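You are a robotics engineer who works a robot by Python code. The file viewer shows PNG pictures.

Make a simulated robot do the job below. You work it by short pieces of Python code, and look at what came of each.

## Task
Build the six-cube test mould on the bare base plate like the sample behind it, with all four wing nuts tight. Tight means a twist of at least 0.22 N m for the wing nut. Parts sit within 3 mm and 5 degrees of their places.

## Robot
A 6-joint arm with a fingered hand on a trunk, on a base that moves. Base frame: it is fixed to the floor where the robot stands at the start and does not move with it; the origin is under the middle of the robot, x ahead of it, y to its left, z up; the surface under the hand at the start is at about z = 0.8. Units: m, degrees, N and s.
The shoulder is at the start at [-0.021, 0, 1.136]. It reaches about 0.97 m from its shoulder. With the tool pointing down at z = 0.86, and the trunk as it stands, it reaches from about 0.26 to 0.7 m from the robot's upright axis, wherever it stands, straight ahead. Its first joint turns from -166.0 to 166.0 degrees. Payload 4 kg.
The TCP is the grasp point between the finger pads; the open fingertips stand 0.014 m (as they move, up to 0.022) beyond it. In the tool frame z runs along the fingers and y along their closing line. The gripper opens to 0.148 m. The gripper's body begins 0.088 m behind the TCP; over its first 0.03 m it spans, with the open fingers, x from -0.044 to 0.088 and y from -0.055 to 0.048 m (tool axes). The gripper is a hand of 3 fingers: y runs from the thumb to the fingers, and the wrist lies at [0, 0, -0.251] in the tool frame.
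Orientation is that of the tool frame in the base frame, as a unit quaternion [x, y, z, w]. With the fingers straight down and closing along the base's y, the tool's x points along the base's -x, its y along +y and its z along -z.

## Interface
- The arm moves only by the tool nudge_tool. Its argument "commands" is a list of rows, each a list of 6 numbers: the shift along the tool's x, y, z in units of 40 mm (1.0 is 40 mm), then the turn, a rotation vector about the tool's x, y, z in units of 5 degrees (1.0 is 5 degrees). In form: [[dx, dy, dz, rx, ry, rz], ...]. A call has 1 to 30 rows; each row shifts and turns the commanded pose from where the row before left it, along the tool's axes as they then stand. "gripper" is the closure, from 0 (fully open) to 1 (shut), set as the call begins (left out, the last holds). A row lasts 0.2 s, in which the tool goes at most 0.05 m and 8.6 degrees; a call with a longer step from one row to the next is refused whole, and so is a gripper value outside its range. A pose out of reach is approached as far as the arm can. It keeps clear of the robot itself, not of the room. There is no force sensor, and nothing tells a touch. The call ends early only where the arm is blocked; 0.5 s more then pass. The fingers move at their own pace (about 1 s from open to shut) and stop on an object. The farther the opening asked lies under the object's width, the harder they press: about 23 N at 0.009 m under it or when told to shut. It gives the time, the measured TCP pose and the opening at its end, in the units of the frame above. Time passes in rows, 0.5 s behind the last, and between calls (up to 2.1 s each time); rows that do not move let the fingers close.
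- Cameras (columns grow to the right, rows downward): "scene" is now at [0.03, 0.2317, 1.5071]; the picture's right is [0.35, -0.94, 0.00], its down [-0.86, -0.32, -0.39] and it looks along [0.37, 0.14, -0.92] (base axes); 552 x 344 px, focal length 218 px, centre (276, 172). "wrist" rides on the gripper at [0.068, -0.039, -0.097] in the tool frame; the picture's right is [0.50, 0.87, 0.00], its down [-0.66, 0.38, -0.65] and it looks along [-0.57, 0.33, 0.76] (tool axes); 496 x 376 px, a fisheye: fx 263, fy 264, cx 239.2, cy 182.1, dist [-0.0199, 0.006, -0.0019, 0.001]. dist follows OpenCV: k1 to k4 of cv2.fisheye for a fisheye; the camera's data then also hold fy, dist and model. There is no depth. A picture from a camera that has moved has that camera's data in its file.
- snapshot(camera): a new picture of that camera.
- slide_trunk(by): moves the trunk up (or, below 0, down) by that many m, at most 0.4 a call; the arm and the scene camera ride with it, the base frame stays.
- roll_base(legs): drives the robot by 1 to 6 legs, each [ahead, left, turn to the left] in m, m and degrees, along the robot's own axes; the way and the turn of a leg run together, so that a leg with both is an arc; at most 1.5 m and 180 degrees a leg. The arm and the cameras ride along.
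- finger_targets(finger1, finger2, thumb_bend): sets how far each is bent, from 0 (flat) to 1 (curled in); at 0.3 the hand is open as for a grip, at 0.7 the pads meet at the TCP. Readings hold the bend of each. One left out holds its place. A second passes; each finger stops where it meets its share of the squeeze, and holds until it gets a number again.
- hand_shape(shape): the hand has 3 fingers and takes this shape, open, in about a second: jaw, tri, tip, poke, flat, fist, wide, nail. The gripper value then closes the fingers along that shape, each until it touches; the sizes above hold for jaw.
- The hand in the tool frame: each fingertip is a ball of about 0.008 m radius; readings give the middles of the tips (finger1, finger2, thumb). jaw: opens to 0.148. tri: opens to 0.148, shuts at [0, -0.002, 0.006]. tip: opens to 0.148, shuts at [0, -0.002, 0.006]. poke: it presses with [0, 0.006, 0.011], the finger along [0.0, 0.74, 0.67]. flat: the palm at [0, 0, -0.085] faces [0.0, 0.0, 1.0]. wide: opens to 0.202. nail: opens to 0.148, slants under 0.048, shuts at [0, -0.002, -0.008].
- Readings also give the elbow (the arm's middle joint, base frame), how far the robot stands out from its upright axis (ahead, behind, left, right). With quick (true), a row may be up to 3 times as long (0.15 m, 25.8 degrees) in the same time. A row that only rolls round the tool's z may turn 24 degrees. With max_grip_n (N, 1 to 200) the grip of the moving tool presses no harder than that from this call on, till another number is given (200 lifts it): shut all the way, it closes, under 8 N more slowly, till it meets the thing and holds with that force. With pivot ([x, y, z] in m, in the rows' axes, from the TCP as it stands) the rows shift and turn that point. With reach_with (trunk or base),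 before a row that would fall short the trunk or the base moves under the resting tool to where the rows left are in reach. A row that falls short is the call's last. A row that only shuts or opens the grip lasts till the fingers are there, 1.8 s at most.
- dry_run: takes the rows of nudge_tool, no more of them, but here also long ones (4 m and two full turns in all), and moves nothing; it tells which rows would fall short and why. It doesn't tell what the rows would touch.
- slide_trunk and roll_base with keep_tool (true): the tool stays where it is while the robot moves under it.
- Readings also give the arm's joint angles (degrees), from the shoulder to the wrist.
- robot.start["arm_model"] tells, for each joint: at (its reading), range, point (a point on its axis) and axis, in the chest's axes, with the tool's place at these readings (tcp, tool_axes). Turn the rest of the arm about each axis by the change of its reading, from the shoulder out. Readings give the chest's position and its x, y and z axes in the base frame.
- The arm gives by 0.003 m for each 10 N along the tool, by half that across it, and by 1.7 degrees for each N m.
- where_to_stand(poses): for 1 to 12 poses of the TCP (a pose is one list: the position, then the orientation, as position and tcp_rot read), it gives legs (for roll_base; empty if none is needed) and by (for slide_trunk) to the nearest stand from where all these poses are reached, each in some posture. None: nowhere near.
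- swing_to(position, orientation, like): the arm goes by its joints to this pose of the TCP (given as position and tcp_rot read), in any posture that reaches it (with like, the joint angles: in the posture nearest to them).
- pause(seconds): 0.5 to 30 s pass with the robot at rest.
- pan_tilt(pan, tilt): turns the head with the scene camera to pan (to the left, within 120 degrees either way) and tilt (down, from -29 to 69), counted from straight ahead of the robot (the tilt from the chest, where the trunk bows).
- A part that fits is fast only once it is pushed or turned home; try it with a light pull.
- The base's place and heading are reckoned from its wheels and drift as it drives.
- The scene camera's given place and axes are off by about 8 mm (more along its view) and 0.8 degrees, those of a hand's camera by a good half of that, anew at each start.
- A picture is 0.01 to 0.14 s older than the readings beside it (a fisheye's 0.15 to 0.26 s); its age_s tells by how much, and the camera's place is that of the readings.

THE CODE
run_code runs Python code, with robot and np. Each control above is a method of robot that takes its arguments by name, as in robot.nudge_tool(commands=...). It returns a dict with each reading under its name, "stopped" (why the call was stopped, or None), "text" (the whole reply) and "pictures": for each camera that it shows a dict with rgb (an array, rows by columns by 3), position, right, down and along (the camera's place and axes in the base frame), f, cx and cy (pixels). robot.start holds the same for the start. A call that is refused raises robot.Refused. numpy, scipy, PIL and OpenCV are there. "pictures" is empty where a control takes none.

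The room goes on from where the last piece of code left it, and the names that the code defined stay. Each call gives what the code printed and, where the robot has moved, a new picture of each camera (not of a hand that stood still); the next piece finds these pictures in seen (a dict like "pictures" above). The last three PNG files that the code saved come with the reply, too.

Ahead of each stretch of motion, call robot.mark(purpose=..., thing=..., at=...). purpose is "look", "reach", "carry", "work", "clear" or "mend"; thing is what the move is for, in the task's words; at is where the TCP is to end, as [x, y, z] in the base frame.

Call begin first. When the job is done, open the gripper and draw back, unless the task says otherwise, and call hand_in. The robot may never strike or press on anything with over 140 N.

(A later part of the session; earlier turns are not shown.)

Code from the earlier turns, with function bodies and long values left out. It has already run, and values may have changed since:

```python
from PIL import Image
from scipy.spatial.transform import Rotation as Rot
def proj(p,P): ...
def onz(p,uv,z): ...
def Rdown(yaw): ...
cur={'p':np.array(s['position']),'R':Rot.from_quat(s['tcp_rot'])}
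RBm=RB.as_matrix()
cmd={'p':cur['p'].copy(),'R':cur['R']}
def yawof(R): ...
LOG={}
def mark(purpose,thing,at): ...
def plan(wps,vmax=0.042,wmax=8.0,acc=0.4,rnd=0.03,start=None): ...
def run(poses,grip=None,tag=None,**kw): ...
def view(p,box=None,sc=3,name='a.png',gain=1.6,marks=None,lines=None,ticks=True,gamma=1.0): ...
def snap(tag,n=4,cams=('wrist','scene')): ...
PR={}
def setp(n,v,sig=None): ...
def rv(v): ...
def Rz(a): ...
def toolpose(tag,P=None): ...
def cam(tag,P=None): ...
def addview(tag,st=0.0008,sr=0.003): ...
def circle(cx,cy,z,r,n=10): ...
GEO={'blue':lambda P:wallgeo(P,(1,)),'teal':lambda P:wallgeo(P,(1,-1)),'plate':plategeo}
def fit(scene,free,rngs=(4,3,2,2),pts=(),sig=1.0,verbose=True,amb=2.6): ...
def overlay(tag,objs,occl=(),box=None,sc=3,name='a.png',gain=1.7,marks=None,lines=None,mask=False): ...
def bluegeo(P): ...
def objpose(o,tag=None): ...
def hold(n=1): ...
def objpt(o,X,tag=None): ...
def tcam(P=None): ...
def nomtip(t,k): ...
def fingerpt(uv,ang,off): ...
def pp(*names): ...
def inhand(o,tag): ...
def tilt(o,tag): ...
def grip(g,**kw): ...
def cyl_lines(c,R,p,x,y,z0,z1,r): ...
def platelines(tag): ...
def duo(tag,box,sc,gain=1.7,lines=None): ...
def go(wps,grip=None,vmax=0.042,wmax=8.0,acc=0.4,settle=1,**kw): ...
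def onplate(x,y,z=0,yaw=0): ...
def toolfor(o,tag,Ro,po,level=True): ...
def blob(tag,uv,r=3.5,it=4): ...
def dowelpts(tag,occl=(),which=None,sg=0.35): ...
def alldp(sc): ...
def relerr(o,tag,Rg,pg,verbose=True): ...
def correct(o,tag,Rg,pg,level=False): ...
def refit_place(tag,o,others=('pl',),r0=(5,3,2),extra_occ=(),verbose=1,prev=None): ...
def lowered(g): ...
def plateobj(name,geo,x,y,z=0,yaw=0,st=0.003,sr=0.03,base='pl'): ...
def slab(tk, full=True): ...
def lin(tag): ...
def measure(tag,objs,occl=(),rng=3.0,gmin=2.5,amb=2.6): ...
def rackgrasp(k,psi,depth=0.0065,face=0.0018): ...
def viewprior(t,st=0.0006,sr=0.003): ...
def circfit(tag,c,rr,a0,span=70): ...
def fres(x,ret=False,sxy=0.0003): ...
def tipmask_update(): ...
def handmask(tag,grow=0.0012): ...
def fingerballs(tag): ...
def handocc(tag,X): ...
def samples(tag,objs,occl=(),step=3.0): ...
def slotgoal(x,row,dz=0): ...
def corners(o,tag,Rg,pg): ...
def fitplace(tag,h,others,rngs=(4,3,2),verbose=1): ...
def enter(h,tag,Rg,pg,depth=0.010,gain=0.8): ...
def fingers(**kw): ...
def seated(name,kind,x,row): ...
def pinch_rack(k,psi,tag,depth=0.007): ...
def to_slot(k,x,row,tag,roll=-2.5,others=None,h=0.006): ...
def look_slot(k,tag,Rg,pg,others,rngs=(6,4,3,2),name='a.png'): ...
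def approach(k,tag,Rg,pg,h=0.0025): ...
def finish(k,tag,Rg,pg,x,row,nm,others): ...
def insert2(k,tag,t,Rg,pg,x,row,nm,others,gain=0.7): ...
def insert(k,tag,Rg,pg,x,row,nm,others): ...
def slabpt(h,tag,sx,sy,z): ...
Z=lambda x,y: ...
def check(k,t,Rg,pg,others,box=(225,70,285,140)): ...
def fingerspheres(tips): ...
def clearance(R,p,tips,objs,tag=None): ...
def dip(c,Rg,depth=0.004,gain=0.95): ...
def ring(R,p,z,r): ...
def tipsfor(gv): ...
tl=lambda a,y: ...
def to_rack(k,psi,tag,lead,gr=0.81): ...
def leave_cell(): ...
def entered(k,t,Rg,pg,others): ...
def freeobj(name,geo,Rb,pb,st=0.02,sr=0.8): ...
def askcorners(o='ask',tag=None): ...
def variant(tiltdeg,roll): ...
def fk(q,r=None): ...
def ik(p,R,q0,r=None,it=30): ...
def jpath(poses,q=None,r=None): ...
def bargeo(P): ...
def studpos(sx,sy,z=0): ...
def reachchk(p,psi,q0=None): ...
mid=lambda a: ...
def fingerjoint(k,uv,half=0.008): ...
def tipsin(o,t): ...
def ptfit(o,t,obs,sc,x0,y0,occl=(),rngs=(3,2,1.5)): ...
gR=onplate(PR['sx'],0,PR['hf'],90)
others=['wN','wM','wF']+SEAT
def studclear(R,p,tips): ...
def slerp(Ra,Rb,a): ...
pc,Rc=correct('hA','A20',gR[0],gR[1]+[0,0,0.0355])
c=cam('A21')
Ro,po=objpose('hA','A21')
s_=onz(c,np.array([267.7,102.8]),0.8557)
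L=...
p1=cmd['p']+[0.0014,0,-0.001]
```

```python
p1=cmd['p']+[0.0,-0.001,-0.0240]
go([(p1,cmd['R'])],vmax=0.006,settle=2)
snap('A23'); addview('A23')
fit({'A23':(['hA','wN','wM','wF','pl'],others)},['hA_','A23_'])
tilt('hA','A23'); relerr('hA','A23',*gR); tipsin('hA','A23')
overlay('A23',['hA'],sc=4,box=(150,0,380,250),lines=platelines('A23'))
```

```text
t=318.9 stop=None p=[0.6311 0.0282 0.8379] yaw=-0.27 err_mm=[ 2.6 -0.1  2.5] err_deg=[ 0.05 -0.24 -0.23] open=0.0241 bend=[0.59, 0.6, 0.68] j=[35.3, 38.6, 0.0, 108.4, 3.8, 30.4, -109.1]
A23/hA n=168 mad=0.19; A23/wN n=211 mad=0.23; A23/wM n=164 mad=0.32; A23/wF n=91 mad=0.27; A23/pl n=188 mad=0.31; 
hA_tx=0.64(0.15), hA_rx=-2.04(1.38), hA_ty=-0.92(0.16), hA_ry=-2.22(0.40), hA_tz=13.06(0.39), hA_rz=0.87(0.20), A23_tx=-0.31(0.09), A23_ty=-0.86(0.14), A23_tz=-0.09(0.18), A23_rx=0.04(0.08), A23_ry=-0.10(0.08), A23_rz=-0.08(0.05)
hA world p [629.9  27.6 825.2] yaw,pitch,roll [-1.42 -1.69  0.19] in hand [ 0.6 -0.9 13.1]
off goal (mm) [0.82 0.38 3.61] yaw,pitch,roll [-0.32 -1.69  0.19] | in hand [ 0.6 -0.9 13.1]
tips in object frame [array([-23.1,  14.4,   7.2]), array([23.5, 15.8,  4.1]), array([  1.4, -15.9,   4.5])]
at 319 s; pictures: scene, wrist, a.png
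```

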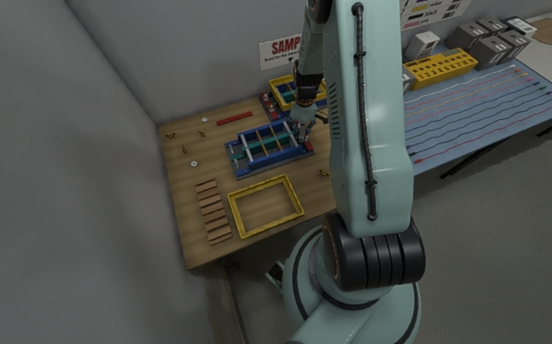

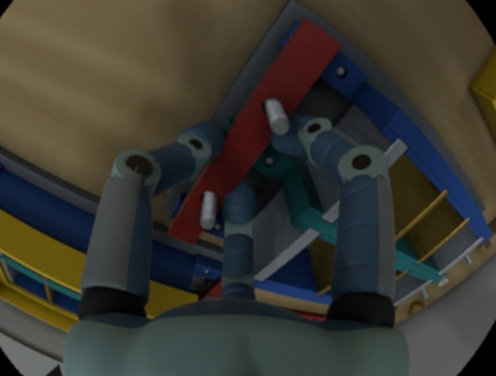

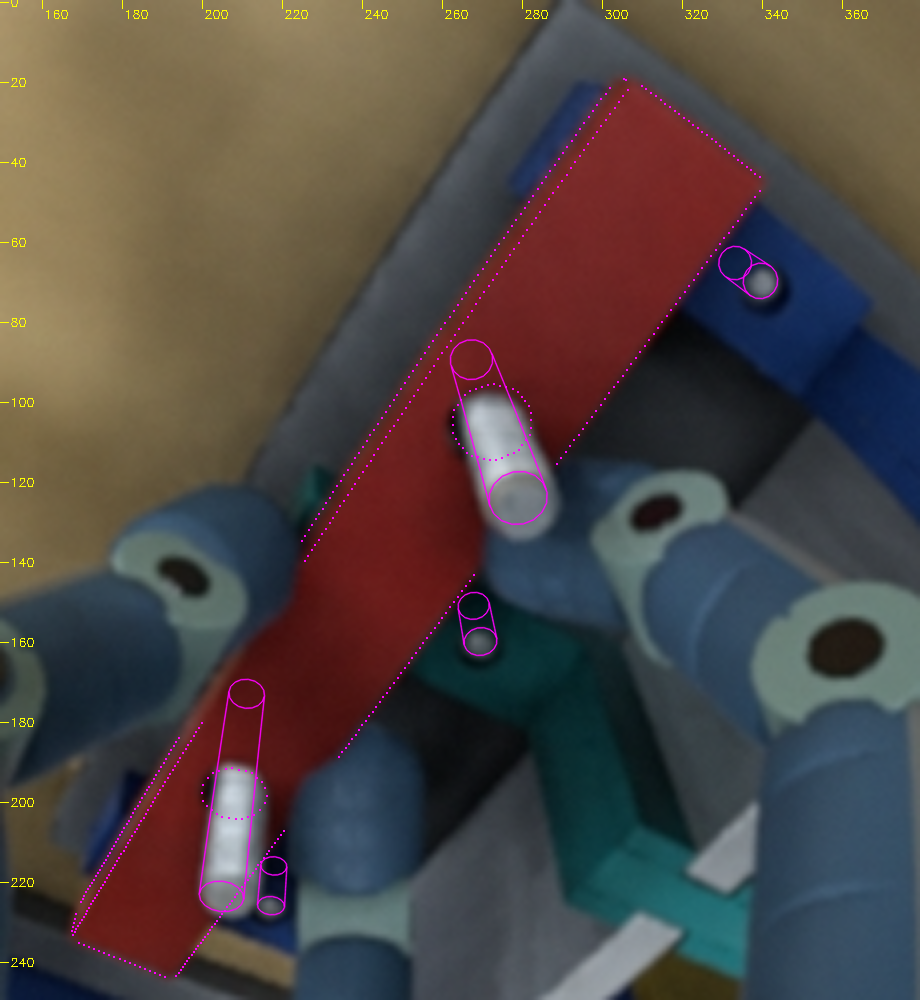

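```python
go([(cmd['p']+[-0.0006,0,-0.0025],cmd['R'])],vmax=0.004,settle=0)
mark('clear','red clamp bar',cmd['p']+[0,0,0.06])
fingers(thumb_bend=0.60,finger1=0.585,finger2=0.585)
snap('A24'); addview('A24')
plateobj('sA','bar',PR['sx'],0,PR['hf'],90)
fit({'A24':(['sA','wN','wM','wF','pl'],others)},['sA_','A24_'])
overlay('A24',['sA'],sc=4,box=(150,0,380,250),lines=platelines('A24'))
```

```text
t=319.7 stop=None p=[0.6304 0.0289 0.8353] yaw=-0.27 err_mm=[2.5 0.6 2.4] err_deg=[ 0.05 -0.24 -0.23] open=0.0241 bend=[0.59, 0.6, 0.68] j=[35.3, 38.9, 0.0, 108.5, 3.8, 30.1, -109.0]
t=321.0 stop=None p=[0.6302 0.029  0.8353] yaw=-0.16 err_mm=[2.3 0.7 2.4] err_deg=[-0.06 -0.23 -0.11] open=0.0376 bend=[0.59, 0.6, 0.6] j=[35.3, 38.9, 0.0, 108.6, 3.8, 30.1, -109.0]
[[0.0238, 0.0146, 0.0076], [-0.0219, 0.0138, 0.0069], [-0.0001, -0.0322, 0.0092]]
A24/sA n=247 mad=1.02; A24/wN n=209 mad=0.22; A24/wM n=184 mad=0.39; A24/wF n=77 mad=0.31; A24/pl n=256 mad=0.28; 
A24_tx=0.06(0.09), A24_ty=-1.38(0.14), A24_tz=-0.16(0.18), A24_rx=0.04(0.08), A24_ry=-0.03(0.09), A24_rz=-0.24(0.05), sA_tx=0.66(0.34), sA_rx=-1.65(0.56), sA_ty=0.15(0.17), sA_ry=2.10(1.43), sA_tz=2.60(0.67), sA_rz=0.57(0.24)
at 321 s; pictures: scene, wrist, a.png
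```

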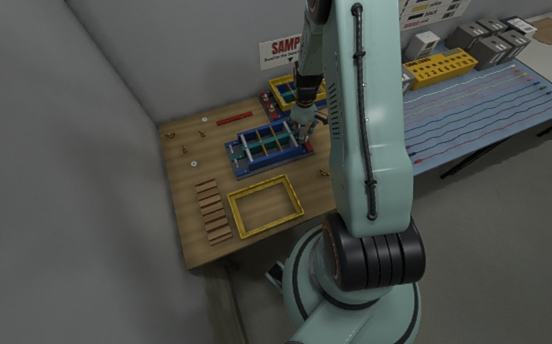

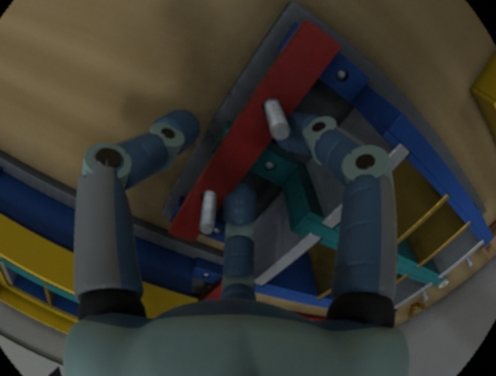

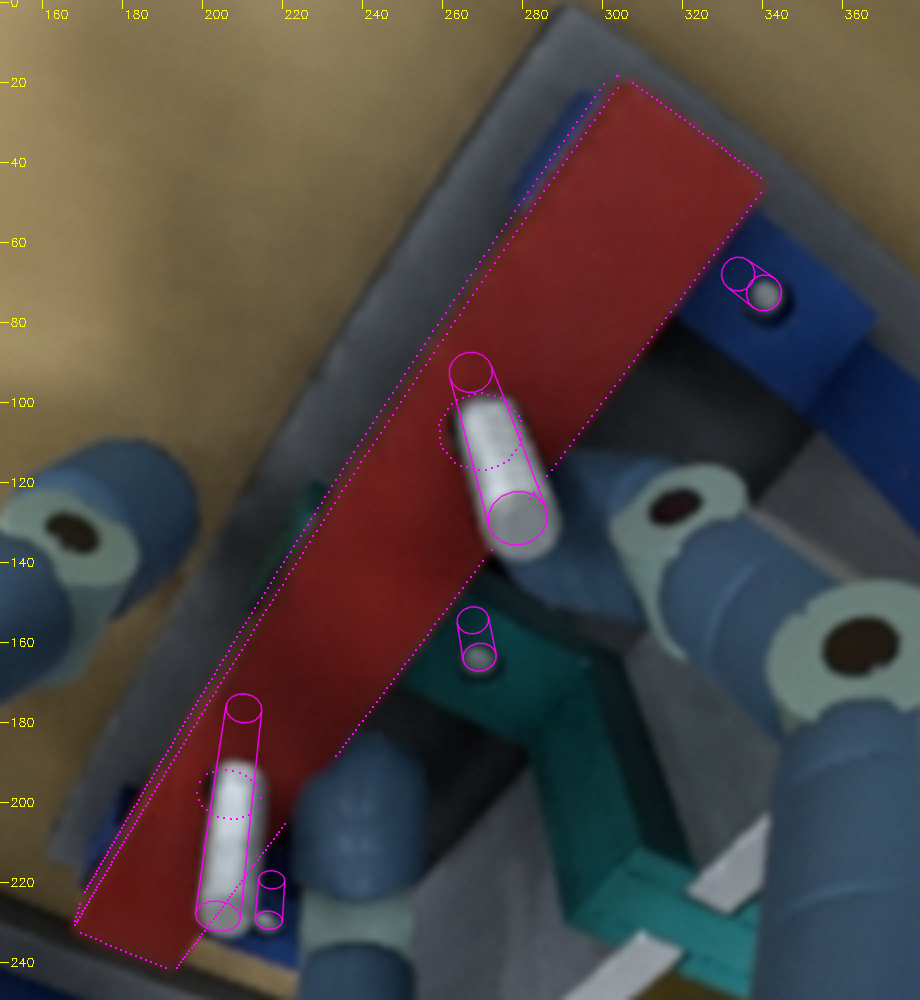

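```python
rows=[]
for t,d in LOG.items():
    r=d.get('r')
    if not r or 'stands out' not in r: continue
    x,y,h=r['robot x, y, heading']; hv=np.array([np.cos(np.radians(h)),np.sin(np.radians(h)),0]); lv=np.array([-hv[1],hv[0],0])
    p=np.array(r['position'])-[x,y,0]; R=Rot.from_quat(r['tcp_rot'])
    for nm,dv,so in(('ah',hv,r['stands out'][0]),('le',lv,r['stands out'][2]),('ri',-lv,r['stands out'][3])):
        ex=so-p@dv; dt=R.inv().apply(dv)
        if ex<0.11: rows.append((np.degrees(np.arctan2(dt[1],dt[0])),np.degrees(np.arcsin(dt[2])),ex*1000,t,nm,r['opening']))
rows.sort()
last=None
for a in rows:
    k=(round(a[0]/4),round(a[1]/1.5),round(a[2]/4))
    if k!=last: print('%.0f tilt %.1f ext %.0f %s %s %.3f'%a)
    last=k
for t in ['A19','A18','A17','A16','A1','A2']:
    try: print(t,proj(cam(t),[0.870,0.355,0.808]).round(1))
    except Exception as e: print(e)
view(cam('A19'),box=(150,225,330,320),sc=6,name='a.png',gain=2,marks=[[0.870,0.355,0.808],[0.80,0.385,0.81],[0.84,0.50,0.81],[0.75,0.465,0.81]])
```

```text
-154 tilt -0.2 ext 62 c1 ri 0.000
-154 tilt -0.1 ext 77 q1 ri 0.056
-148 tilt 5.2 ext 43 A17 ah 0.036
-148 tilt 2.3 ext 46 A18 ah 0.024
-148 tilt 0.2 ext 54 A16 ah 0.019
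-148 tilt 0.2 ext 52 A15 ah 0.020
-115 tilt 4.6 ext 44 A12 ah 0.018
-115 tilt 0.0 ext 67 A10 ah 0.040
-115 tilt 0.9 ext 55 A11 ah 0.026
-115 tilt 0.2 ext 73 A2 ah 0.035
-115 tilt 0.2 ext 84 A1 ah 0.143
-114 tilt -0.1 ext 72 A14 ah 0.021
-114 tilt -0.0 ext 73 A13 ah 0.036
-114 tilt 0.3 ext 76 A5 ah 0.028
-114 tilt 0.1 ext 72 A3 ah 0.037
-114 tilt 0.1 ext 75 A4 ah 0.028
-114 tilt 4.8 ext 72 A6 ah 0.028
-112 tilt 4.1 ext 101 h2b ri 0.003
-111 tilt 3.8 ext 76 o4 ri 0.004
-111 tilt -1.2 ext 101 h6r ri 0.010
-111 tilt 3.6 ext 101 h2 ri 0.003
-111 tilt -1.1 ext 99 h6y ri 0.003
-111 tilt 2.9 ext 59 i3 ri 0.010
-111 tilt 3.5 ext 77 o3 ri 0.004
-111 tilt -0.3 ext 65 t2 ri 0.024
-111 tilt -0.2 ext 74 t1 ri 0.056
-111 tilt 3.5 ext 57 n3 ri 0.010
-111 tilt 7.4 ext 80 o8 ri 0.004
-111 tilt 7.4 ext 83 o7 ri 0.007
-110 tilt 3.1 ext 60 i4 ri 0.009
-110 tilt 3.0 ext 66 i6r ri 0.013
-110 tilt -0.7 ext 109 h6z ri 0.008
-110 tilt -0.1 ext 64 e1 ah 0.028
-110 tilt 3.1 ext 60 i6 ri 0.009
-110 tilt 3.8 ext 57 n5 ri 0.010
-110 tilt 3.8 ext 59 n4 ri 0.010
-110 tilt 3.7 ext 64 n5r ri 0.011
-110 tilt -3.4 ext 100 h3 ri 0.003
-110 tilt 0.1 ext 65 h1 ah 0.007
-110 tilt -0.1 ext 60 A23 ri 0.024
-109 tilt -0.0 ext 69 A24 ri 0.038
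-109 tilt 0.0 ext 60 e3 ah 0.010
-109 tilt 0.0 ext 65 e2 ah 0.028
-109 tilt -0.3 ext 60 i2 ah 0.010
-109 tilt -0.2 ext 65 i1 ah 0.008
-106 tilt -11.2 ext 105 o11 ri 0.004
-106 tilt -11.2 ext 106 o12 ri 0.004
-106 tilt -4.4 ext 77 o9 ri 0.004
-104 tilt -0.2 ext 64 g1h ri 0.014
-104 tilt -0.1 ext 77 g1e ri 0.062
-104 tilt -0.1 ext 60 g1b ri 0.019
-104 tilt -0.2 ext 76 g1a ri 0.056
-104 tilt -0.1 ext 68 g1d ri 0.015
-104 tilt -0.1 ext 77 g1c ri 0.065
-101 tilt -0.1 ext 79 a1 ri 0.068
-90 tilt 0.0 ext 109 s3 ri 0.148
-90 tilt 0.0 ext 105 st ri 0.148
69 tilt -0.1 ext 58 p1 ah 0.013
70 tilt -4.0 ext 73 j7 ah 0.017
70 tilt -0.1 ext 57 t5 ah 0.024
70 tilt -0.3 ext 59 k1 ah 0.026
70 tilt -1.0 ext 61 j5 ah 0.017
70 tilt -3.2 ext 70 j6 ah 0.017
70 tilt 0.1 ext 56 k2 ah 0.004
71 tilt -0.1 ext 58 t3 ah 0.024
71 tilt -0.2 ext 58 m2 ah 0.010
71 tilt -0.2 ext 61 m1 ah 0.013
76 tilt -0.4 ext 58 p4 ah 0.014
116 tilt 0.2 ext 59 c1 ah 0.000
116 tilt 0.2 ext 65 q1 ah 0.056
158 tilt -1.5 ext 61 h2b ah 0.003
158 tilt -1.6 ext 63 h2a ah 0.003
158 tilt 10.1 ext 44 o8 ah 0.004
158 tilt -1.1 ext 58 k6r ah 0.013
158 tilt -1.1 ext 58 k4 ah 0.005
159 tilt -0.7 ext 59 o5 ah 0.005
159 tilt -1.1 ext 53 e8 ah 0.014
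159 tilt -1.2 ext 55 e5 ah 0.010
159 tilt -1.2 ext 62 h2 ah 0.003
159 tilt -0.1 ext 72 t1 ah 0.056
159 tilt -0.0 ext 57 t2 ah 0.024
159 tilt -0.8 ext 57 f2 ah 0.006
159 tilt -1.1 ext 63 i3 ah 0.010
159 tilt -1.1 ext 62 o3 ah 0.004
159 tilt -0.8 ext 55 f4r ah 0.010
159 tilt -1.2 ext 64 n3 ah 0.010
159 tilt 0.1 ext 52 e4 ah 0.011
159 tilt 2.4 ext 87 j7 ri 0.017
160 tilt -7.9 ext 90 h6z ah 0.008
160 tilt -0.6 ext 61 i6r ah 0.013
160 tilt -0.7 ext 63 i4 ah 0.009
160 tilt -0.7 ext 62 i6 ah 0.009
160 tilt -1.0 ext 59 k3 ah 0.005
160 tilt 0.3 ext 58 n5r ah 0.011
160 tilt 0.2 ext 59 n5 ah 0.010
160 tilt 1.3 ext 87 j5 ri 0.017
160 tilt 0.1 ext 107 t5 ri 0.024
160 tilt 2.1 ext 86 j6 ri 0.017
160 tilt -3.7 ext 76 A23 ah 0.024
161 tilt -3.8 ext 76 A22 ah 0.024
161 tilt 0.0 ext 107 t3 ri 0.024
161 tilt 2.3 ext 56 j3 ah 0.017
161 tilt 2.3 ext 69 j2 ah 0.048
161 tilt 2.3 ext 55 j4 ah 0.017
161 tilt -0.4 ext 71 l1 ah 0.050
161 tilt -1.8 ext 60 m4 ah 0.010
161 tilt -1.6 ext 57 m5r ah 0.011
166 tilt 0.2 ext 54 g1h ah 0.014
166 tilt 0.0 ext 73 g1e ah 0.062
166 tilt -0.1 ext 56 g1j ah 0.014
166 tilt 0.1 ext 53 g1f ah 0.014
166 tilt 0.1 ext 57 g1g ah 0.018
166 tilt 0.1 ext 72 g1a ah 0.056
166 tilt -0.1 ext 73 g1c ah 0.065
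166 tilt 0.0 ext 53 g1d ah 0.015
166 tilt 0.1 ext 73 a2 ah 0.056
180 tilt 0.0 ext 83 s3 ah 0.148
A19 [177.7 255.6]
A18 [172.1 279.2]
A17 [177.  256.7]
A16 [177.2 254.1]
A1 [100.3 175.5]
A2 [ 72.5 206. ]
at 321 s; pictures: a.png
```

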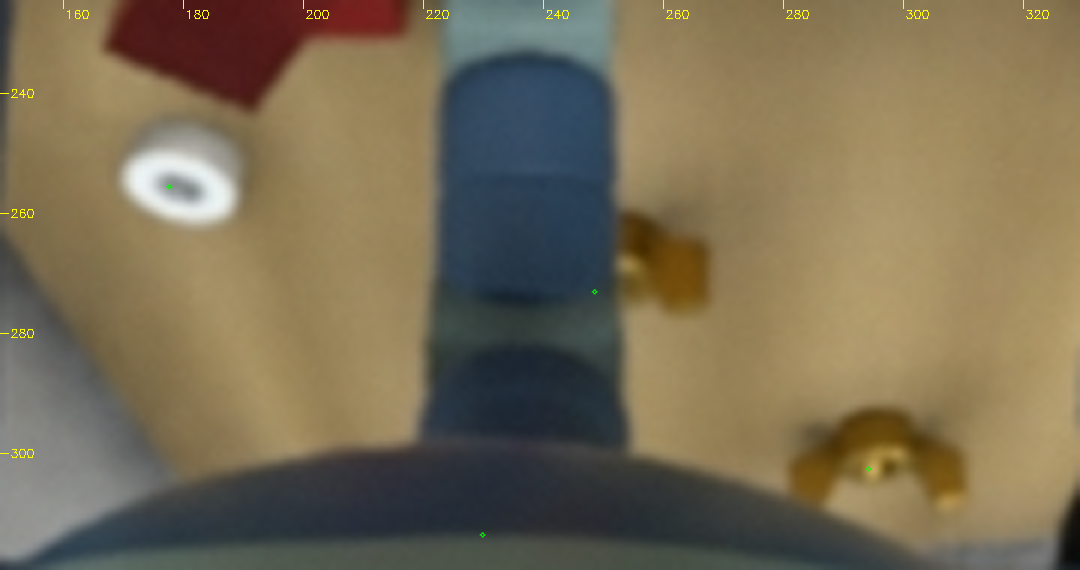

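```python
setp('wr',0.009,0.002); setp('wh',0.008,0.002); setp('wi',0.004,0.001)
def ring(z,r,n=14): return circle(0,0,z,r,n)
def washgeo(P):
    e=ring(P['wh'],P['wr'])+ring(0,P['wr'])+ring(P['wh'],P['wi'],8)
    s=P['wr']*0.70
    return np.array(e,float),np.array([(-s,s,-s,s,0,P['wh']),(-P['wr']*0.92,P['wr']*0.92,-P['wr']*0.38,P['wr']*0.38,0,P['wh']),(-P['wr']*0.38,P['wr']*0.38,-P['wr']*0.92,P['wr']*0.92,0,P['wh'])],float)
GEO['wash']=washgeo
c=cam('A19')
print(onz(c,np.array([179.7,255.7]),0.808), onz(c,np.array([[150,264.],[165,284],[177,299]]),0.8))
for t in ['A1','A2','A16','A17','A19']:
    cc=cam(t); uv=proj(cc,[0.868,0.356,0.808]); print(t,uv)
ims=[]
def crop(t,P,r=22,sc=8,gain=1.8,lines=None,marks=None):
    cc=cam(t); uv=proj(cc,P); x0=int(np.clip(uv[0]-r,0,496-2*r)); y0=int(np.clip(uv[1]-r,0,376-2*r))
    return view(cc,box=(x0,y0,x0+2*r,y0+2*r),sc=sc,name=None,gain=gain,lines=lines,marks=marks)
def rings(p,rz):
    a=np.linspace(0,2*np.pi,33); return [np.array(p)+np.c_[np.cos(a)*r,np.sin(a)*r,np.full(33,z)] for r,z in rz]
W2=onz(c,np.array([179.7,255.7]),0.808)*[1,1,0]+[0,0,0.8]
ts=['A1','A2','A16','A19']
Image.fromarray(np.vstack([np.hstack([crop(t,W2,r=18,sc=8,gain=1.4) for t in ts]),np.hstack([crop(t,W2,r=18,sc=8,gain=1.4,lines=rings(W2,[(0.009,0),(0.009,0.008),(0.004,0.008)])) for t in ts])])).save('a.png')
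```

```text
[0.8678 0.355  0.808 ] [[0.9189 0.3859 0.8   ]
 [0.9174 0.4339 0.8   ]
 [0.9158 0.4787 0.8   ]]
A1 [101.8999 176.7604]
A2 [ 74.2842 207.3765]
A16 [179.3368 254.5389]
A17 [179.1173 257.3695]
A19 [179.7929 256.2343]
at 321 s; pictures: a.png
```

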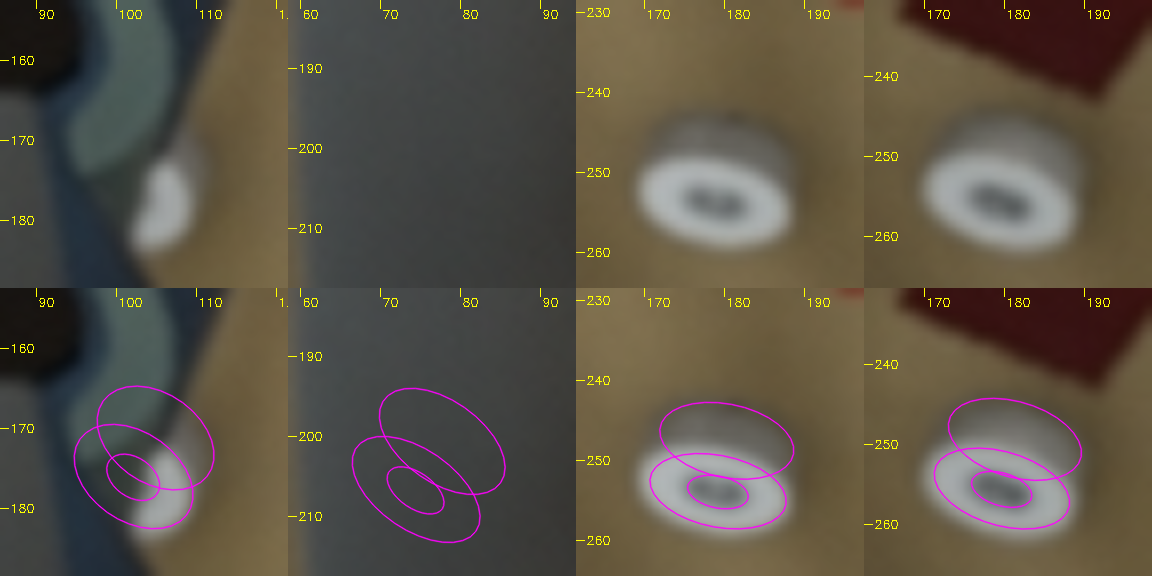

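```python
for t in ['A%d'%i for i in range(1,20)]:
    d=LOG[t]; r=d['r']; print(t,r['time_s'],(d['cp']*1000).round(1),round(yawof(d['cR']),1),(RBm.T@np.array(r['position'])*1000).round(1),r['shape'],r['opening'],r['bend'],(np.array(r['fingertips'])*1000).round(0).tolist())
Image.fromarray(np.vstack([np.hstack([view(cam(t),box=(120,0,380,260),sc=2,name=None) for t in ts]) for ts in (['A3','A4','A5'],['A13','A14','A15'])])).save('a.png')
```

```text
A1 254.0 [765.7 223.9 888. ] 84.5 [768.5 224.8 891. ] nail 0.1429 [0.33, 0.32, 0.32] [[65.0, 39.0, 10.0], [-67.0, 39.0, 8.0], [-1.0, -79.0, 7.0]]
A2 256.4 [755.5 223.7 840. ] 84.5 [757.2 223.5 842.2] nail 0.0354 [0.66, 0.66, 0.52] [[20.0, 12.0, -9.0], [-20.0, 12.0, -10.0], [0.0, -28.0, -8.0]]
A3 258.5 [750.  224.8 797. ] 85.4 [751.8 225.6 800.1] nail 0.037 [0.64, 0.64, 0.53] [[23.0, 13.0, -8.0], [-23.0, 13.0, -8.0], [-0.0, -27.0, -8.0]]
A4 262.1 [751.9 224.8 822.5] 85.4 [754.1 223.7 824.3] nail 0.0276 [0.75, 0.76, 0.5] [[9.0, 4.0, -11.0], [-4.0, 4.0, -10.0], [-0.0, -29.0, -8.0]]
A5 263.9 [751.9 224.8 795.8] 85.4 [753.3 223.8 799. ] nail 0.0277 [0.75, 0.76, 0.5] [[9.0, 4.0, -11.0], [-4.0, 4.0, -10.0], [-0.0, -29.0, -8.0]]
A6 265.2 [752.4 224.8 792.8] 85.4 [753.6 224.5 798.7] nail 0.0277 [0.75, 0.76, 0.5] [[9.0, 4.0, -11.0], [-4.0, 4.0, -10.0], [-0.0, -29.0, -8.0]]
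A7 266.9 [753.4 224.8 822.8] 85.4 [756.3 224.  825.2] nail 0.0271 [0.75, 0.76, 0.5] [[9.0, 4.0, -11.0], [-4.0, 3.0, -10.0], [-0.0, -29.0, -8.0]]
A8 269.4 [758.5 226.9 838.1] 77.5 [759.8 226.9 840.5] nail 0.0226 [0.74, 0.75, 0.5] [[6.0, 3.0, -7.0], [-6.0, 1.0, -7.0], [-0.0, -29.0, -8.0]]
A9 272.9 [758.5 226.9 838.1] 77.5 [759.7 226.8 840.5] fingers 0.0232 [0.68, 0.68, 0.53] [[14.0, 9.0, 0.0], [-13.0, 8.0, -0.0], [0.0, -28.0, -5.0]]
A10 277.8 [749.8 229.5 833.5] 84.1 [751.2 228.1 835.1] jaw 0.0404 [0.59, 0.59, 0.59] [[24.0, 14.0, 7.0], [-24.0, 13.0, 6.0], [0.0, -29.0, 6.0]]
A11 281.2 [749.  229.6 809. ] 84.1 [752.9 228.3 817.4] fingers 0.0261 [0.58, 0.59, 0.69] [[25.0, 15.0, 6.0], [-25.0, 16.0, 7.0], [-0.0, -16.0, 9.0]]
A12 284.3 [752.2 229.7 840.6] 84.1 [755.  230.3 843.4] fingers 0.0175 [0.59, 0.58, 0.7] [[25.0, 14.0, 6.0], [-26.0, 14.0, 6.0], [-0.0, -6.0, 8.0]]
A13 289.9 [747.8 263.6 814. ] 85.2 [748.7 263.7 817.3] nail 0.0361 [0.65, 0.65, 0.53] [[23.0, 13.0, -8.0], [-23.0, 13.0, -8.0], [0.0, -26.0, -8.0]]
A14 295.5 [749.6 263.6 814. ] 85.2 [750.3 264.4 816.6] nail 0.0205 [0.73, 0.72, 0.54] [[8.0, 8.0, -9.0], [-13.0, 8.0, -10.0], [-0.0, -23.0, -8.0]]
A15 298.7 [801.6 247.  806.5] 51.2 [804.1 248.5 809.3] nail 0.0196 [0.74, 0.72, 0.55] [[7.0, 9.0, -9.0], [-12.0, 9.0, -11.0], [-0.0, -23.0, -8.0]]
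A16 302.8 [783.8 221.6 842.5] 51.2 [785.8 221.1 845.7] fingers 0.019 [0.67, 0.67, 0.58] [[17.0, 9.0, -1.0], [-15.0, 9.0, -1.0], [-0.0, -20.0, -6.0]]
A17 304.3 [782.3 223.4 832.9] 51.2 [784.  222.  835.6] fingers 0.0358 [0.6, 0.6, 0.57] [[23.0, 13.0, 6.0], [-22.0, 13.0, 6.0], [-0.0, -32.0, 6.0]]
A18 308.2 [782.9 222.3 813.2] 51.3 [783.9 221.7 817. ] fingers 0.0235 [0.6, 0.6, 0.68] [[22.0, 14.0, 6.0], [-23.0, 14.0, 6.0], [-0.0, -16.0, 9.0]]
A19 309.9 [782.9 222.3 843.2] 51.3 [785.1 222.4 845.6] fingers 0.0242 [0.6, 0.6, 0.68] [[22.0, 14.0, 6.0], [-24.0, 13.0, 6.0], [-0.0, -16.0, 9.0]]
at 321 s; pictures: a.png
```

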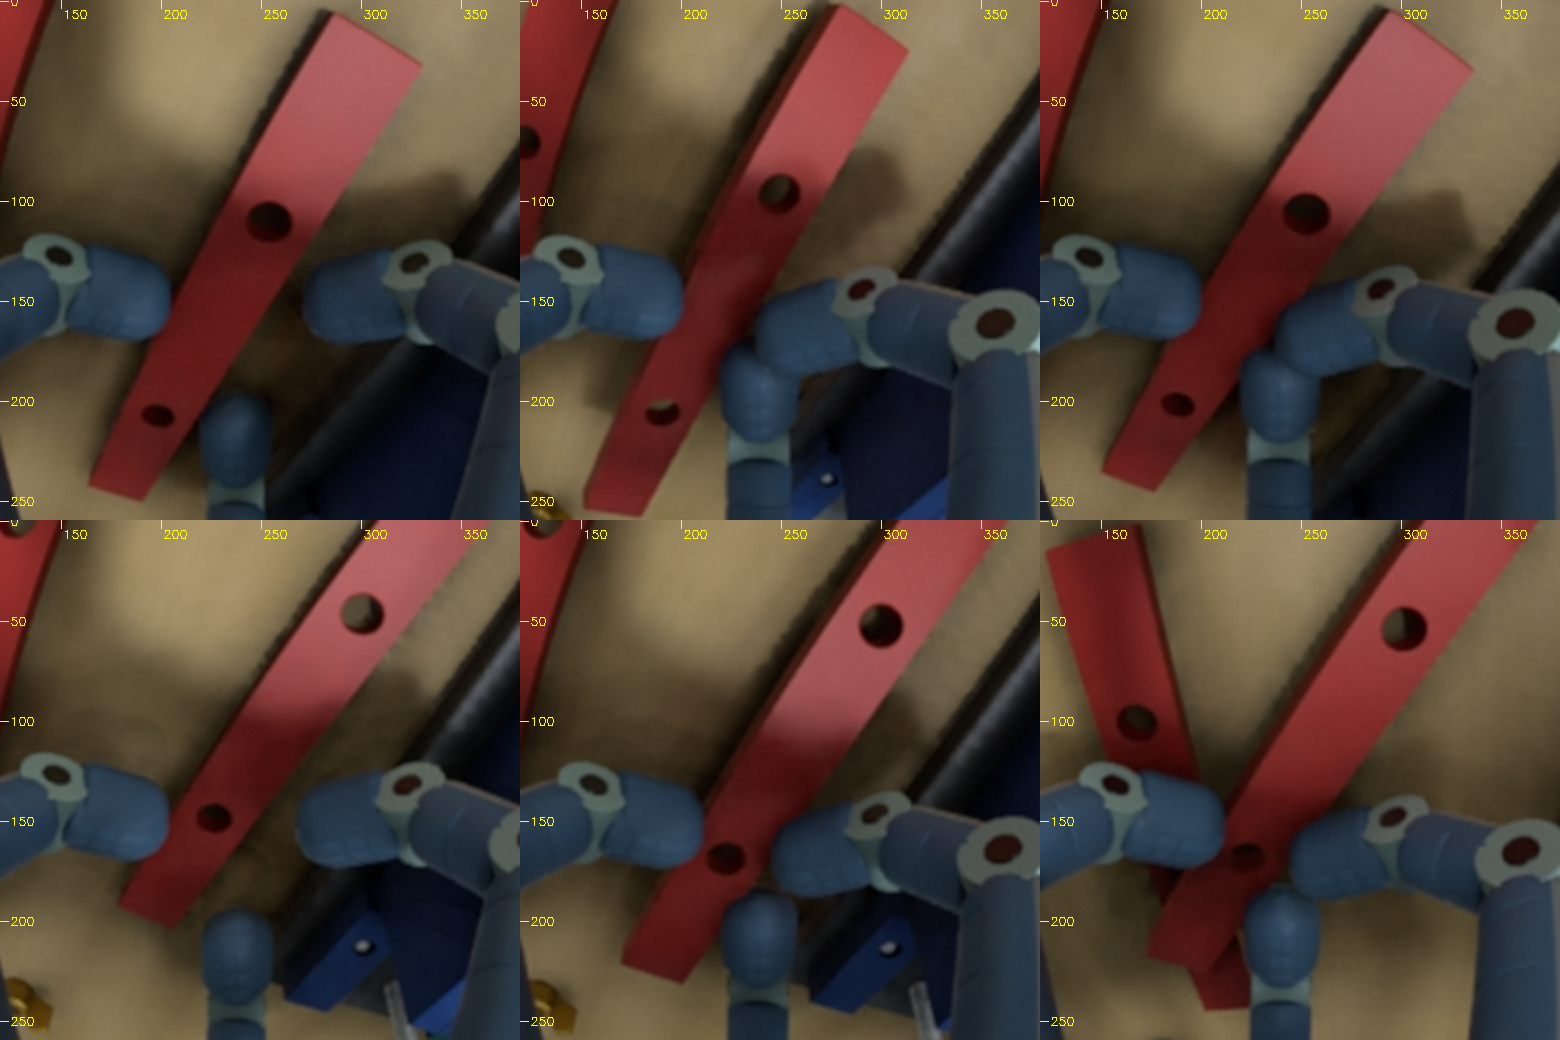

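```python
others=others+['sA']
Rb,pb=objpose('barB'); yb=np.degrees(PR['barB_a']); psi=yb-180
Rg_=Rdown(psi); G=pb+Rb@[0.027,0,0]; Gt=G+Rg_.apply([0,0.0067,0]); errR=np.array([0.002,-0.0003,0.0025])
hov=np.array([Gt[0],Gt[1],0.819])-errR
p0=cmd['p'].copy(); R0_=cmd['R']
w1=[(p0+[0,-0.002,0.03],R0_),(p0+[0.003,0.0,0.052],slerp(R0_,Rg_,0.02))]
ps1=plan(w1+[(np.array([0.66,0.06,0.90]),slerp(R0_,Rg_,0.15)),(np.array([0.77,0.19,0.895]),slerp(R0_,Rg_,0.75)),(np.array([hov[0]-0.008,hov[1]-0.008,0.855]),Rg_),(hov,Rg_)],vmax=0.03,wmax=8,acc=0.35)
print(len(ps1)); print(jpath(ps1)[::3].round(1)); print(np.array([p for p,_ in ps1])[:6].round(3))
```

```text
17
[[  35.6   38.     0.   108.7    3.6   31.  -109.2    0. ]
 [  32.6   33.     0.   105.3    3.5   39.2  -94.7    0. ]
 [  25.9   36.1    0.    97.4    4.    42.9  -65.1    0. ]
 [  20.    40.6    0.    87.8    3.7   46.7  -35.5    0. ]
 [  14.3   48.6    0.    74.7    2.6   50.5   -7.4    0. ]
 [  10.9   58.9    0.    61.5    1.7   52.8    8.     0. ]]
[[0.628 0.028 0.843]
 [0.628 0.026 0.863]
 [0.635 0.033 0.887]
 [0.654 0.054 0.897]
 [0.671 0.073 0.9  ]
 [0.686 0.091 0.899]]
at 321 s; pictures: none, as the robot has not moved
```

```python
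run(ps1[:2])
mark('reach','second red clamp bar',[Gt[0],Gt[1],0.80])
run(ps1[2:]+[ps1[-1]]*2,grip=0.76,max_grip_n=8)
print(cur['r']['fingertips'],cur['r']['shape'])
snap('B1'); addview('B1')
fit({'B1':(['barB','wF','pl'],others)},['B1_'])
tipsin('barB','B1')
overlay('B1',['barB','wF','pl'],sc=2,lines=rings(W2,[(0.01,0),(0.01,0.008)]))
```

```text
t=321.9 stop=None p=[0.6283 0.0261 0.865 ] yaw=-0.27 err_mm=[ 0.3 -0.3  1.6] err_deg=[-0.07 -0.23 -0.19] open=0.0362 bend=[0.58, 0.58, 0.6] j=[35.9, 35.0, 0.0, 109.3, 3.5, 33.2, -109.2]
t=325.4 stop=None p=[0.8368 0.2659 0.8171] yaw=-90.35 err_mm=[ 2.5 -0.5  0.6] err_deg=[-0.14  0.18  0.06] open=0.0360 bend=[0.65, 0.65, 0.54] j=[10.6, 60.5, 0.0, 59.5, 1.4, 53.4, 8.4]
[[0.0232, 0.0128, -0.008], [-0.0221, 0.0134, -0.0081], [0.0007, -0.0259, -0.008]] nail
B1/barB n=225 mad=0.27; B1/wF n=111 mad=0.40; B1/pl n=166 mad=0.34; 
B1_tx=-0.98(0.11), B1_ty=-1.74(0.19), B1_tz=0.10(0.22), B1_rx=-0.17(0.08), B1_ry=0.03(0.12), B1_rz=-0.01(0.06)
tips in object frame [array([ 49.8, -19.1,  26.2]), array([  4.5, -19.8,  26.6]), array([27.3, 19.5, 26.4])]
at 325 s; pictures: scene, wrist, a.png
```

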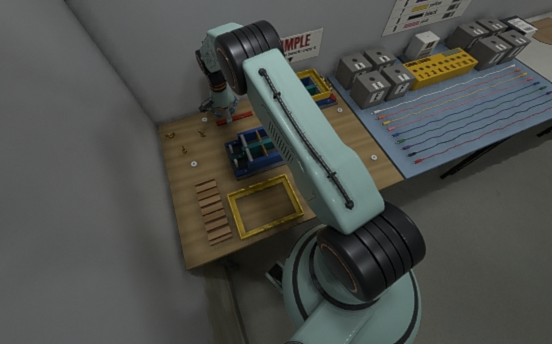

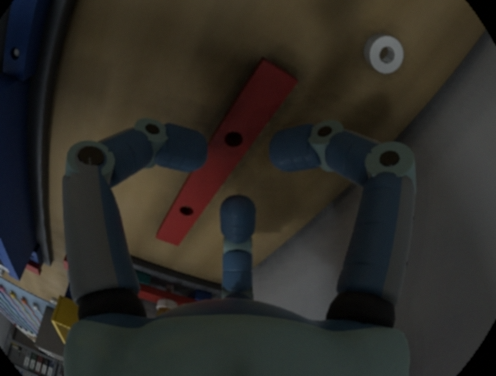

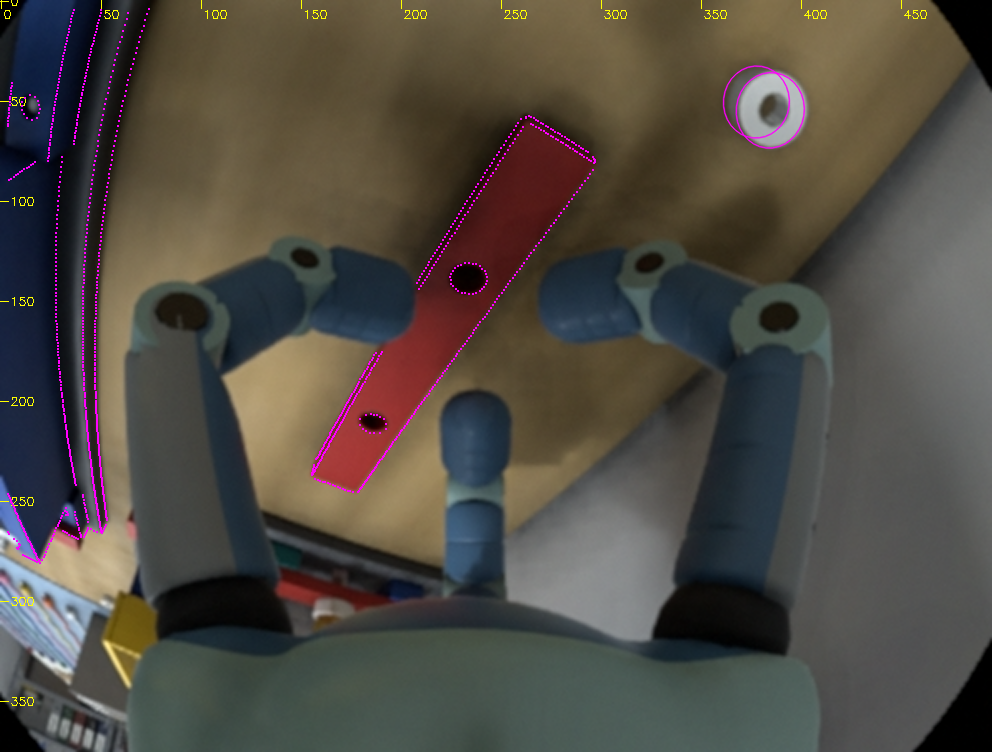

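```python
W2=onz(cam('B1'),np.array([384.8,54.3]),0.808); print(W2); W2[2]=0.8
pd=cmd['p'].copy(); pd[2]=0.7962
go([(pd,cmd['R'])],vmax=0.008,settle=1)
run(hold(10),grip=1.0,max_grip_n=8); print(cur['r']['fingertips'])
mark('carry','second red clamp bar',[0.856,0.333,0.808])
go([(pd+[0,0,0.016],cmd['R'])],vmax=0.005,settle=2); print(cur['r']['fingertips'])
snap('B2'); addview('B2')
fit({'B2':(['wF','pl'],others)},['B2_'])
Rb,pb=objpose('barB'); th=np.radians(-7); e_=pb+Rb@[-PR['cL'],0,0]; Rb2=Rb@rv([0,th,0])
freeobj('pB','bar',Rb2,e_+Rb2@[PR['cL'],0,0],0.005,0.08)
fit({'B2':(['pB','wF','pl'],others)},['pB_'],rngs=(7,5,3,2))
tilt('pB','B2'); tipsin('pB','B2')
overlay('B2',['pB','wF','pl'],sc=2,lines=rings(W2,[(0.01,0),(0.01,0.008)]))
```

```text
[0.8674 0.3552 0.808 ]
t=326.7 stop=None p=[0.8348 0.266  0.7998] yaw=-90.35 err_mm=[ 0.5 -0.4  3.6] err_deg=[-0.16  0.02  0.06] open=0.0364 bend=[0.65, 0.65, 0.54] j=[10.6, 62.3, 0.0, 59.2, 1.4, 51.7, 8.3]
t=328.9 stop=None p=[0.8339 0.2665 0.7999] yaw=-90.35 err_mm=[-0.4  0.1  3.7] err_deg=[-0.14  0.18  0.06] open=0.0214 bend=[0.72, 0.73, 0.55] j=[10.6, 62.2, 0.0, 59.3, 1.4, 51.8, 8.3]
[[0.0146, 0.0091, -0.011], [-0.0078, 0.009, -0.0089], [0.0006, -0.0234, -0.0083]]
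t=330.4 stop=None p=[0.8356 0.2666 0.8156] yaw=-90.35 err_mm=[1.3 0.2 3.4] err_deg=[-0.14  0.18  0.06] open=0.0201 bend=[0.72, 0.74, 0.55] j=[10.6, 60.7, 0.0, 59.7, 1.4, 52.9, 8.2]
[[0.0122, 0.0092, -0.0116], [-0.0073, 0.0098, -0.009], [0.0006, -0.0234, -0.0083]]
B2/wF n=103 mad=0.47; B2/pl n=164 mad=0.31; 
B2_tx=-0.10(0.34), B2_ty=-0.41(0.46), B2_tz=-0.59(0.49), B2_rx=-0.11(0.11), B2_ry=0.05(0.16), B2_rz=-0.06(0.09)
B2/pB n=233 mad=0.13; B2/wF n=103 mad=0.47; B2/pl n=163 mad=0.30; 
pB_tx=4.35(0.37), pB_rx=4.61(0.94), pB_ty=1.19(0.21), pB_ry=-0.42(0.30), pB_tz=0.75(0.46), pB_rz=0.32(0.15)
pB world p [828.2 242.8 810.7] yaw,pitch,roll [89.89 -7.43  4.58] in hand [-23.2  -7.6   4.4]
tips in object frame [array([ 37.1, -16.1,  12.4]), array([ 17.5, -16.6,  12.4]), array([25.3, 16.4,  8.1])]
at 330 s; pictures: scene, wrist, a.png
```

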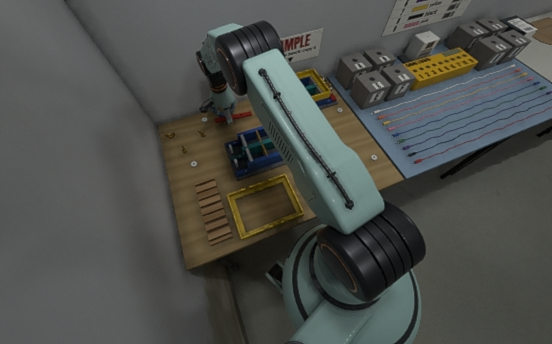

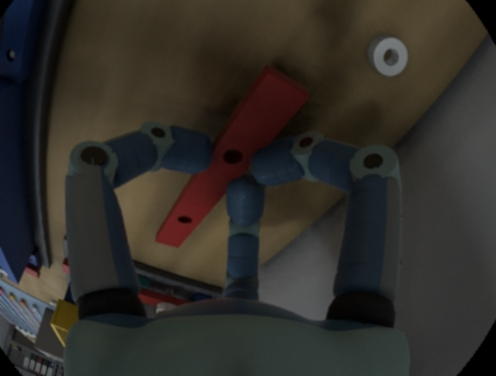

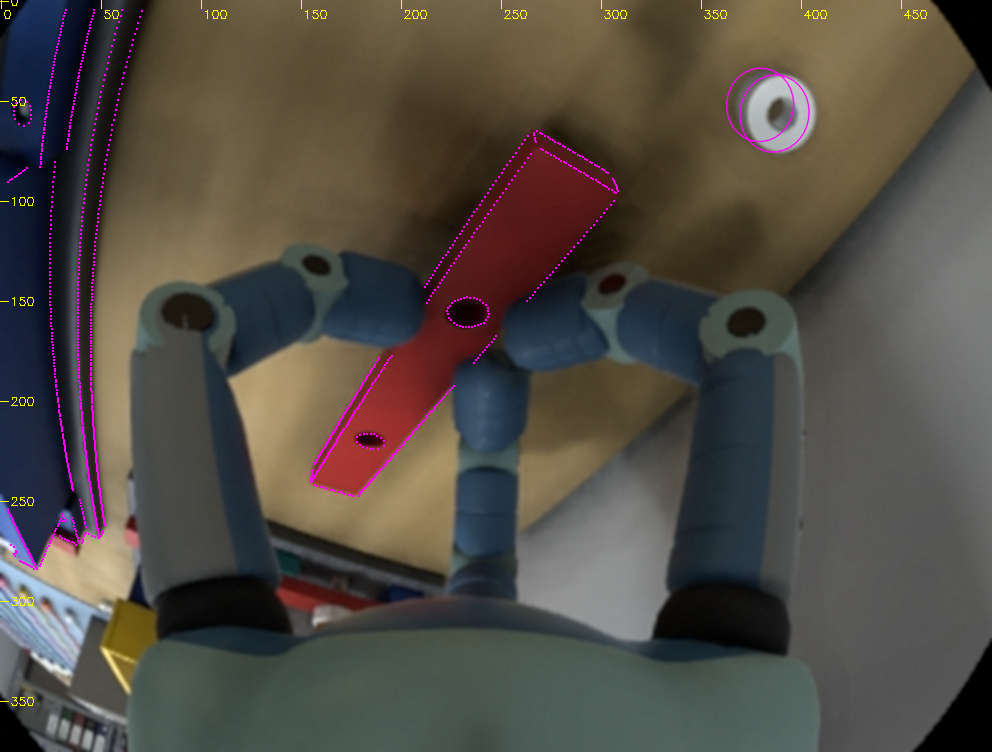

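```python
W2=np.array([0.8678,0.3555,0.8])
yb=55; d=np.array([np.cos(np.radians(yb)),np.sin(np.radians(yb)),0])
Rf=Rdown(yb-180)
n_=np.cross([0,0,1],d)
Rf=Rot.from_rotvec(-n_*np.radians(3))*Rf
print('tool z',Rf.apply([0,0,1]).round(3))
pf=W2-d*0.0318+Rdown(yb-180).apply([0,0.0076,0]); pf[2]=0.8145; pf-=np.array([0.0012,0,0.0028])
print(pf)
R0_=cmd['R']; p0=cmd['p'].copy()
ps=plan([(p0+(pf-p0)*0.5+[0.004,-0.002,0],slerp(R0_,Rf,0.5)),(pf,Rf)],vmax=0.008,wmax=4,acc=0.3); print(len(ps)); print(jpath(ps)[::3].round(1))
run(ps+[ps[-1]]*2); print(cur['r']['fingertips'],cur['r']['stands out'])
snap('B3'); addview('B3')
Rr,pr=inhand('pB','B2'); Rt,pt=toolpose('B3')
Rb2=Rz(np.radians(yb))@rv([0,np.radians(-7),0])
freeobj('pB','bar',Rb2,pt+Rt@pr,0.005,0.08)
fit({'B3':(['pB'],others)},['pB_'],rngs=(9,7,5,3,2))
tilt('pB','B3'); tipsin('pB','B3')
Ro,po=objpose('pB'); print('washer in bar frame',(Ro.T@(W2+[0,0,0.008]-po)*1000).round(1))
overlay('B3',['pB','wF','pl'],sc=2,lines=rings(W2,[(0.01,0),(0.01,0.008)]))
```

```text
tool z [ 0.03   0.043 -0.999]
[0.8546 0.3251 0.8117]
12
[[10.6 60.9  0.  59.7  1.7 52.5  9.3  0. ]
 [ 9.7 62.3  0.  56.7  2.4 53.7 18.8  0. ]
 [ 8.6 63.8  0.  53.5  3.  54.8 30.4  0. ]
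 [ 7.3 64.6  0.  51.6  3.4 55.  42.   0. ]]
t=333.4 stop=None p=[0.8562 0.325  0.8143] yaw=-124.90 err_mm=[ 1.7 -0.1  2.6] err_deg=[ 0.15 -0.21  0.1 ] open=0.0195 bend=[0.71, 0.74, 0.55] j=[6.9, 64.7, 0.0, 51.0, 3.6, 55.0, 45.5]
[[0.0144, 0.0092, -0.0101], [-0.0076, 0.0077, -0.0085], [0.0006, -0.0234, -0.0083]] [0.734, 0.27, 0.346, 0.26]
B3/pB n=223 mad=0.10; 
pB_tx=-0.36(0.41), pB_rx=6.80(0.83), pB_ty=0.74(0.21), pB_ry=0.56(0.35), pB_tz=1.72(0.53), pB_rz=0.08(0.15)
pB world p [837.3 310.6 810. ] yaw,pitch,roll [55.11 -6.44  6.79] in hand [-23.7  -8.3   2.7]
tips in object frame [array([ 38.7, -16.2,  12.6]), array([ 16.7, -14.7,  12.1]), array([24.8, 16.1,  7.7])]
washer in bar frame [53.7 -0.3 -8.1]
at 333 s; pictures: scene, wrist, a.png
```

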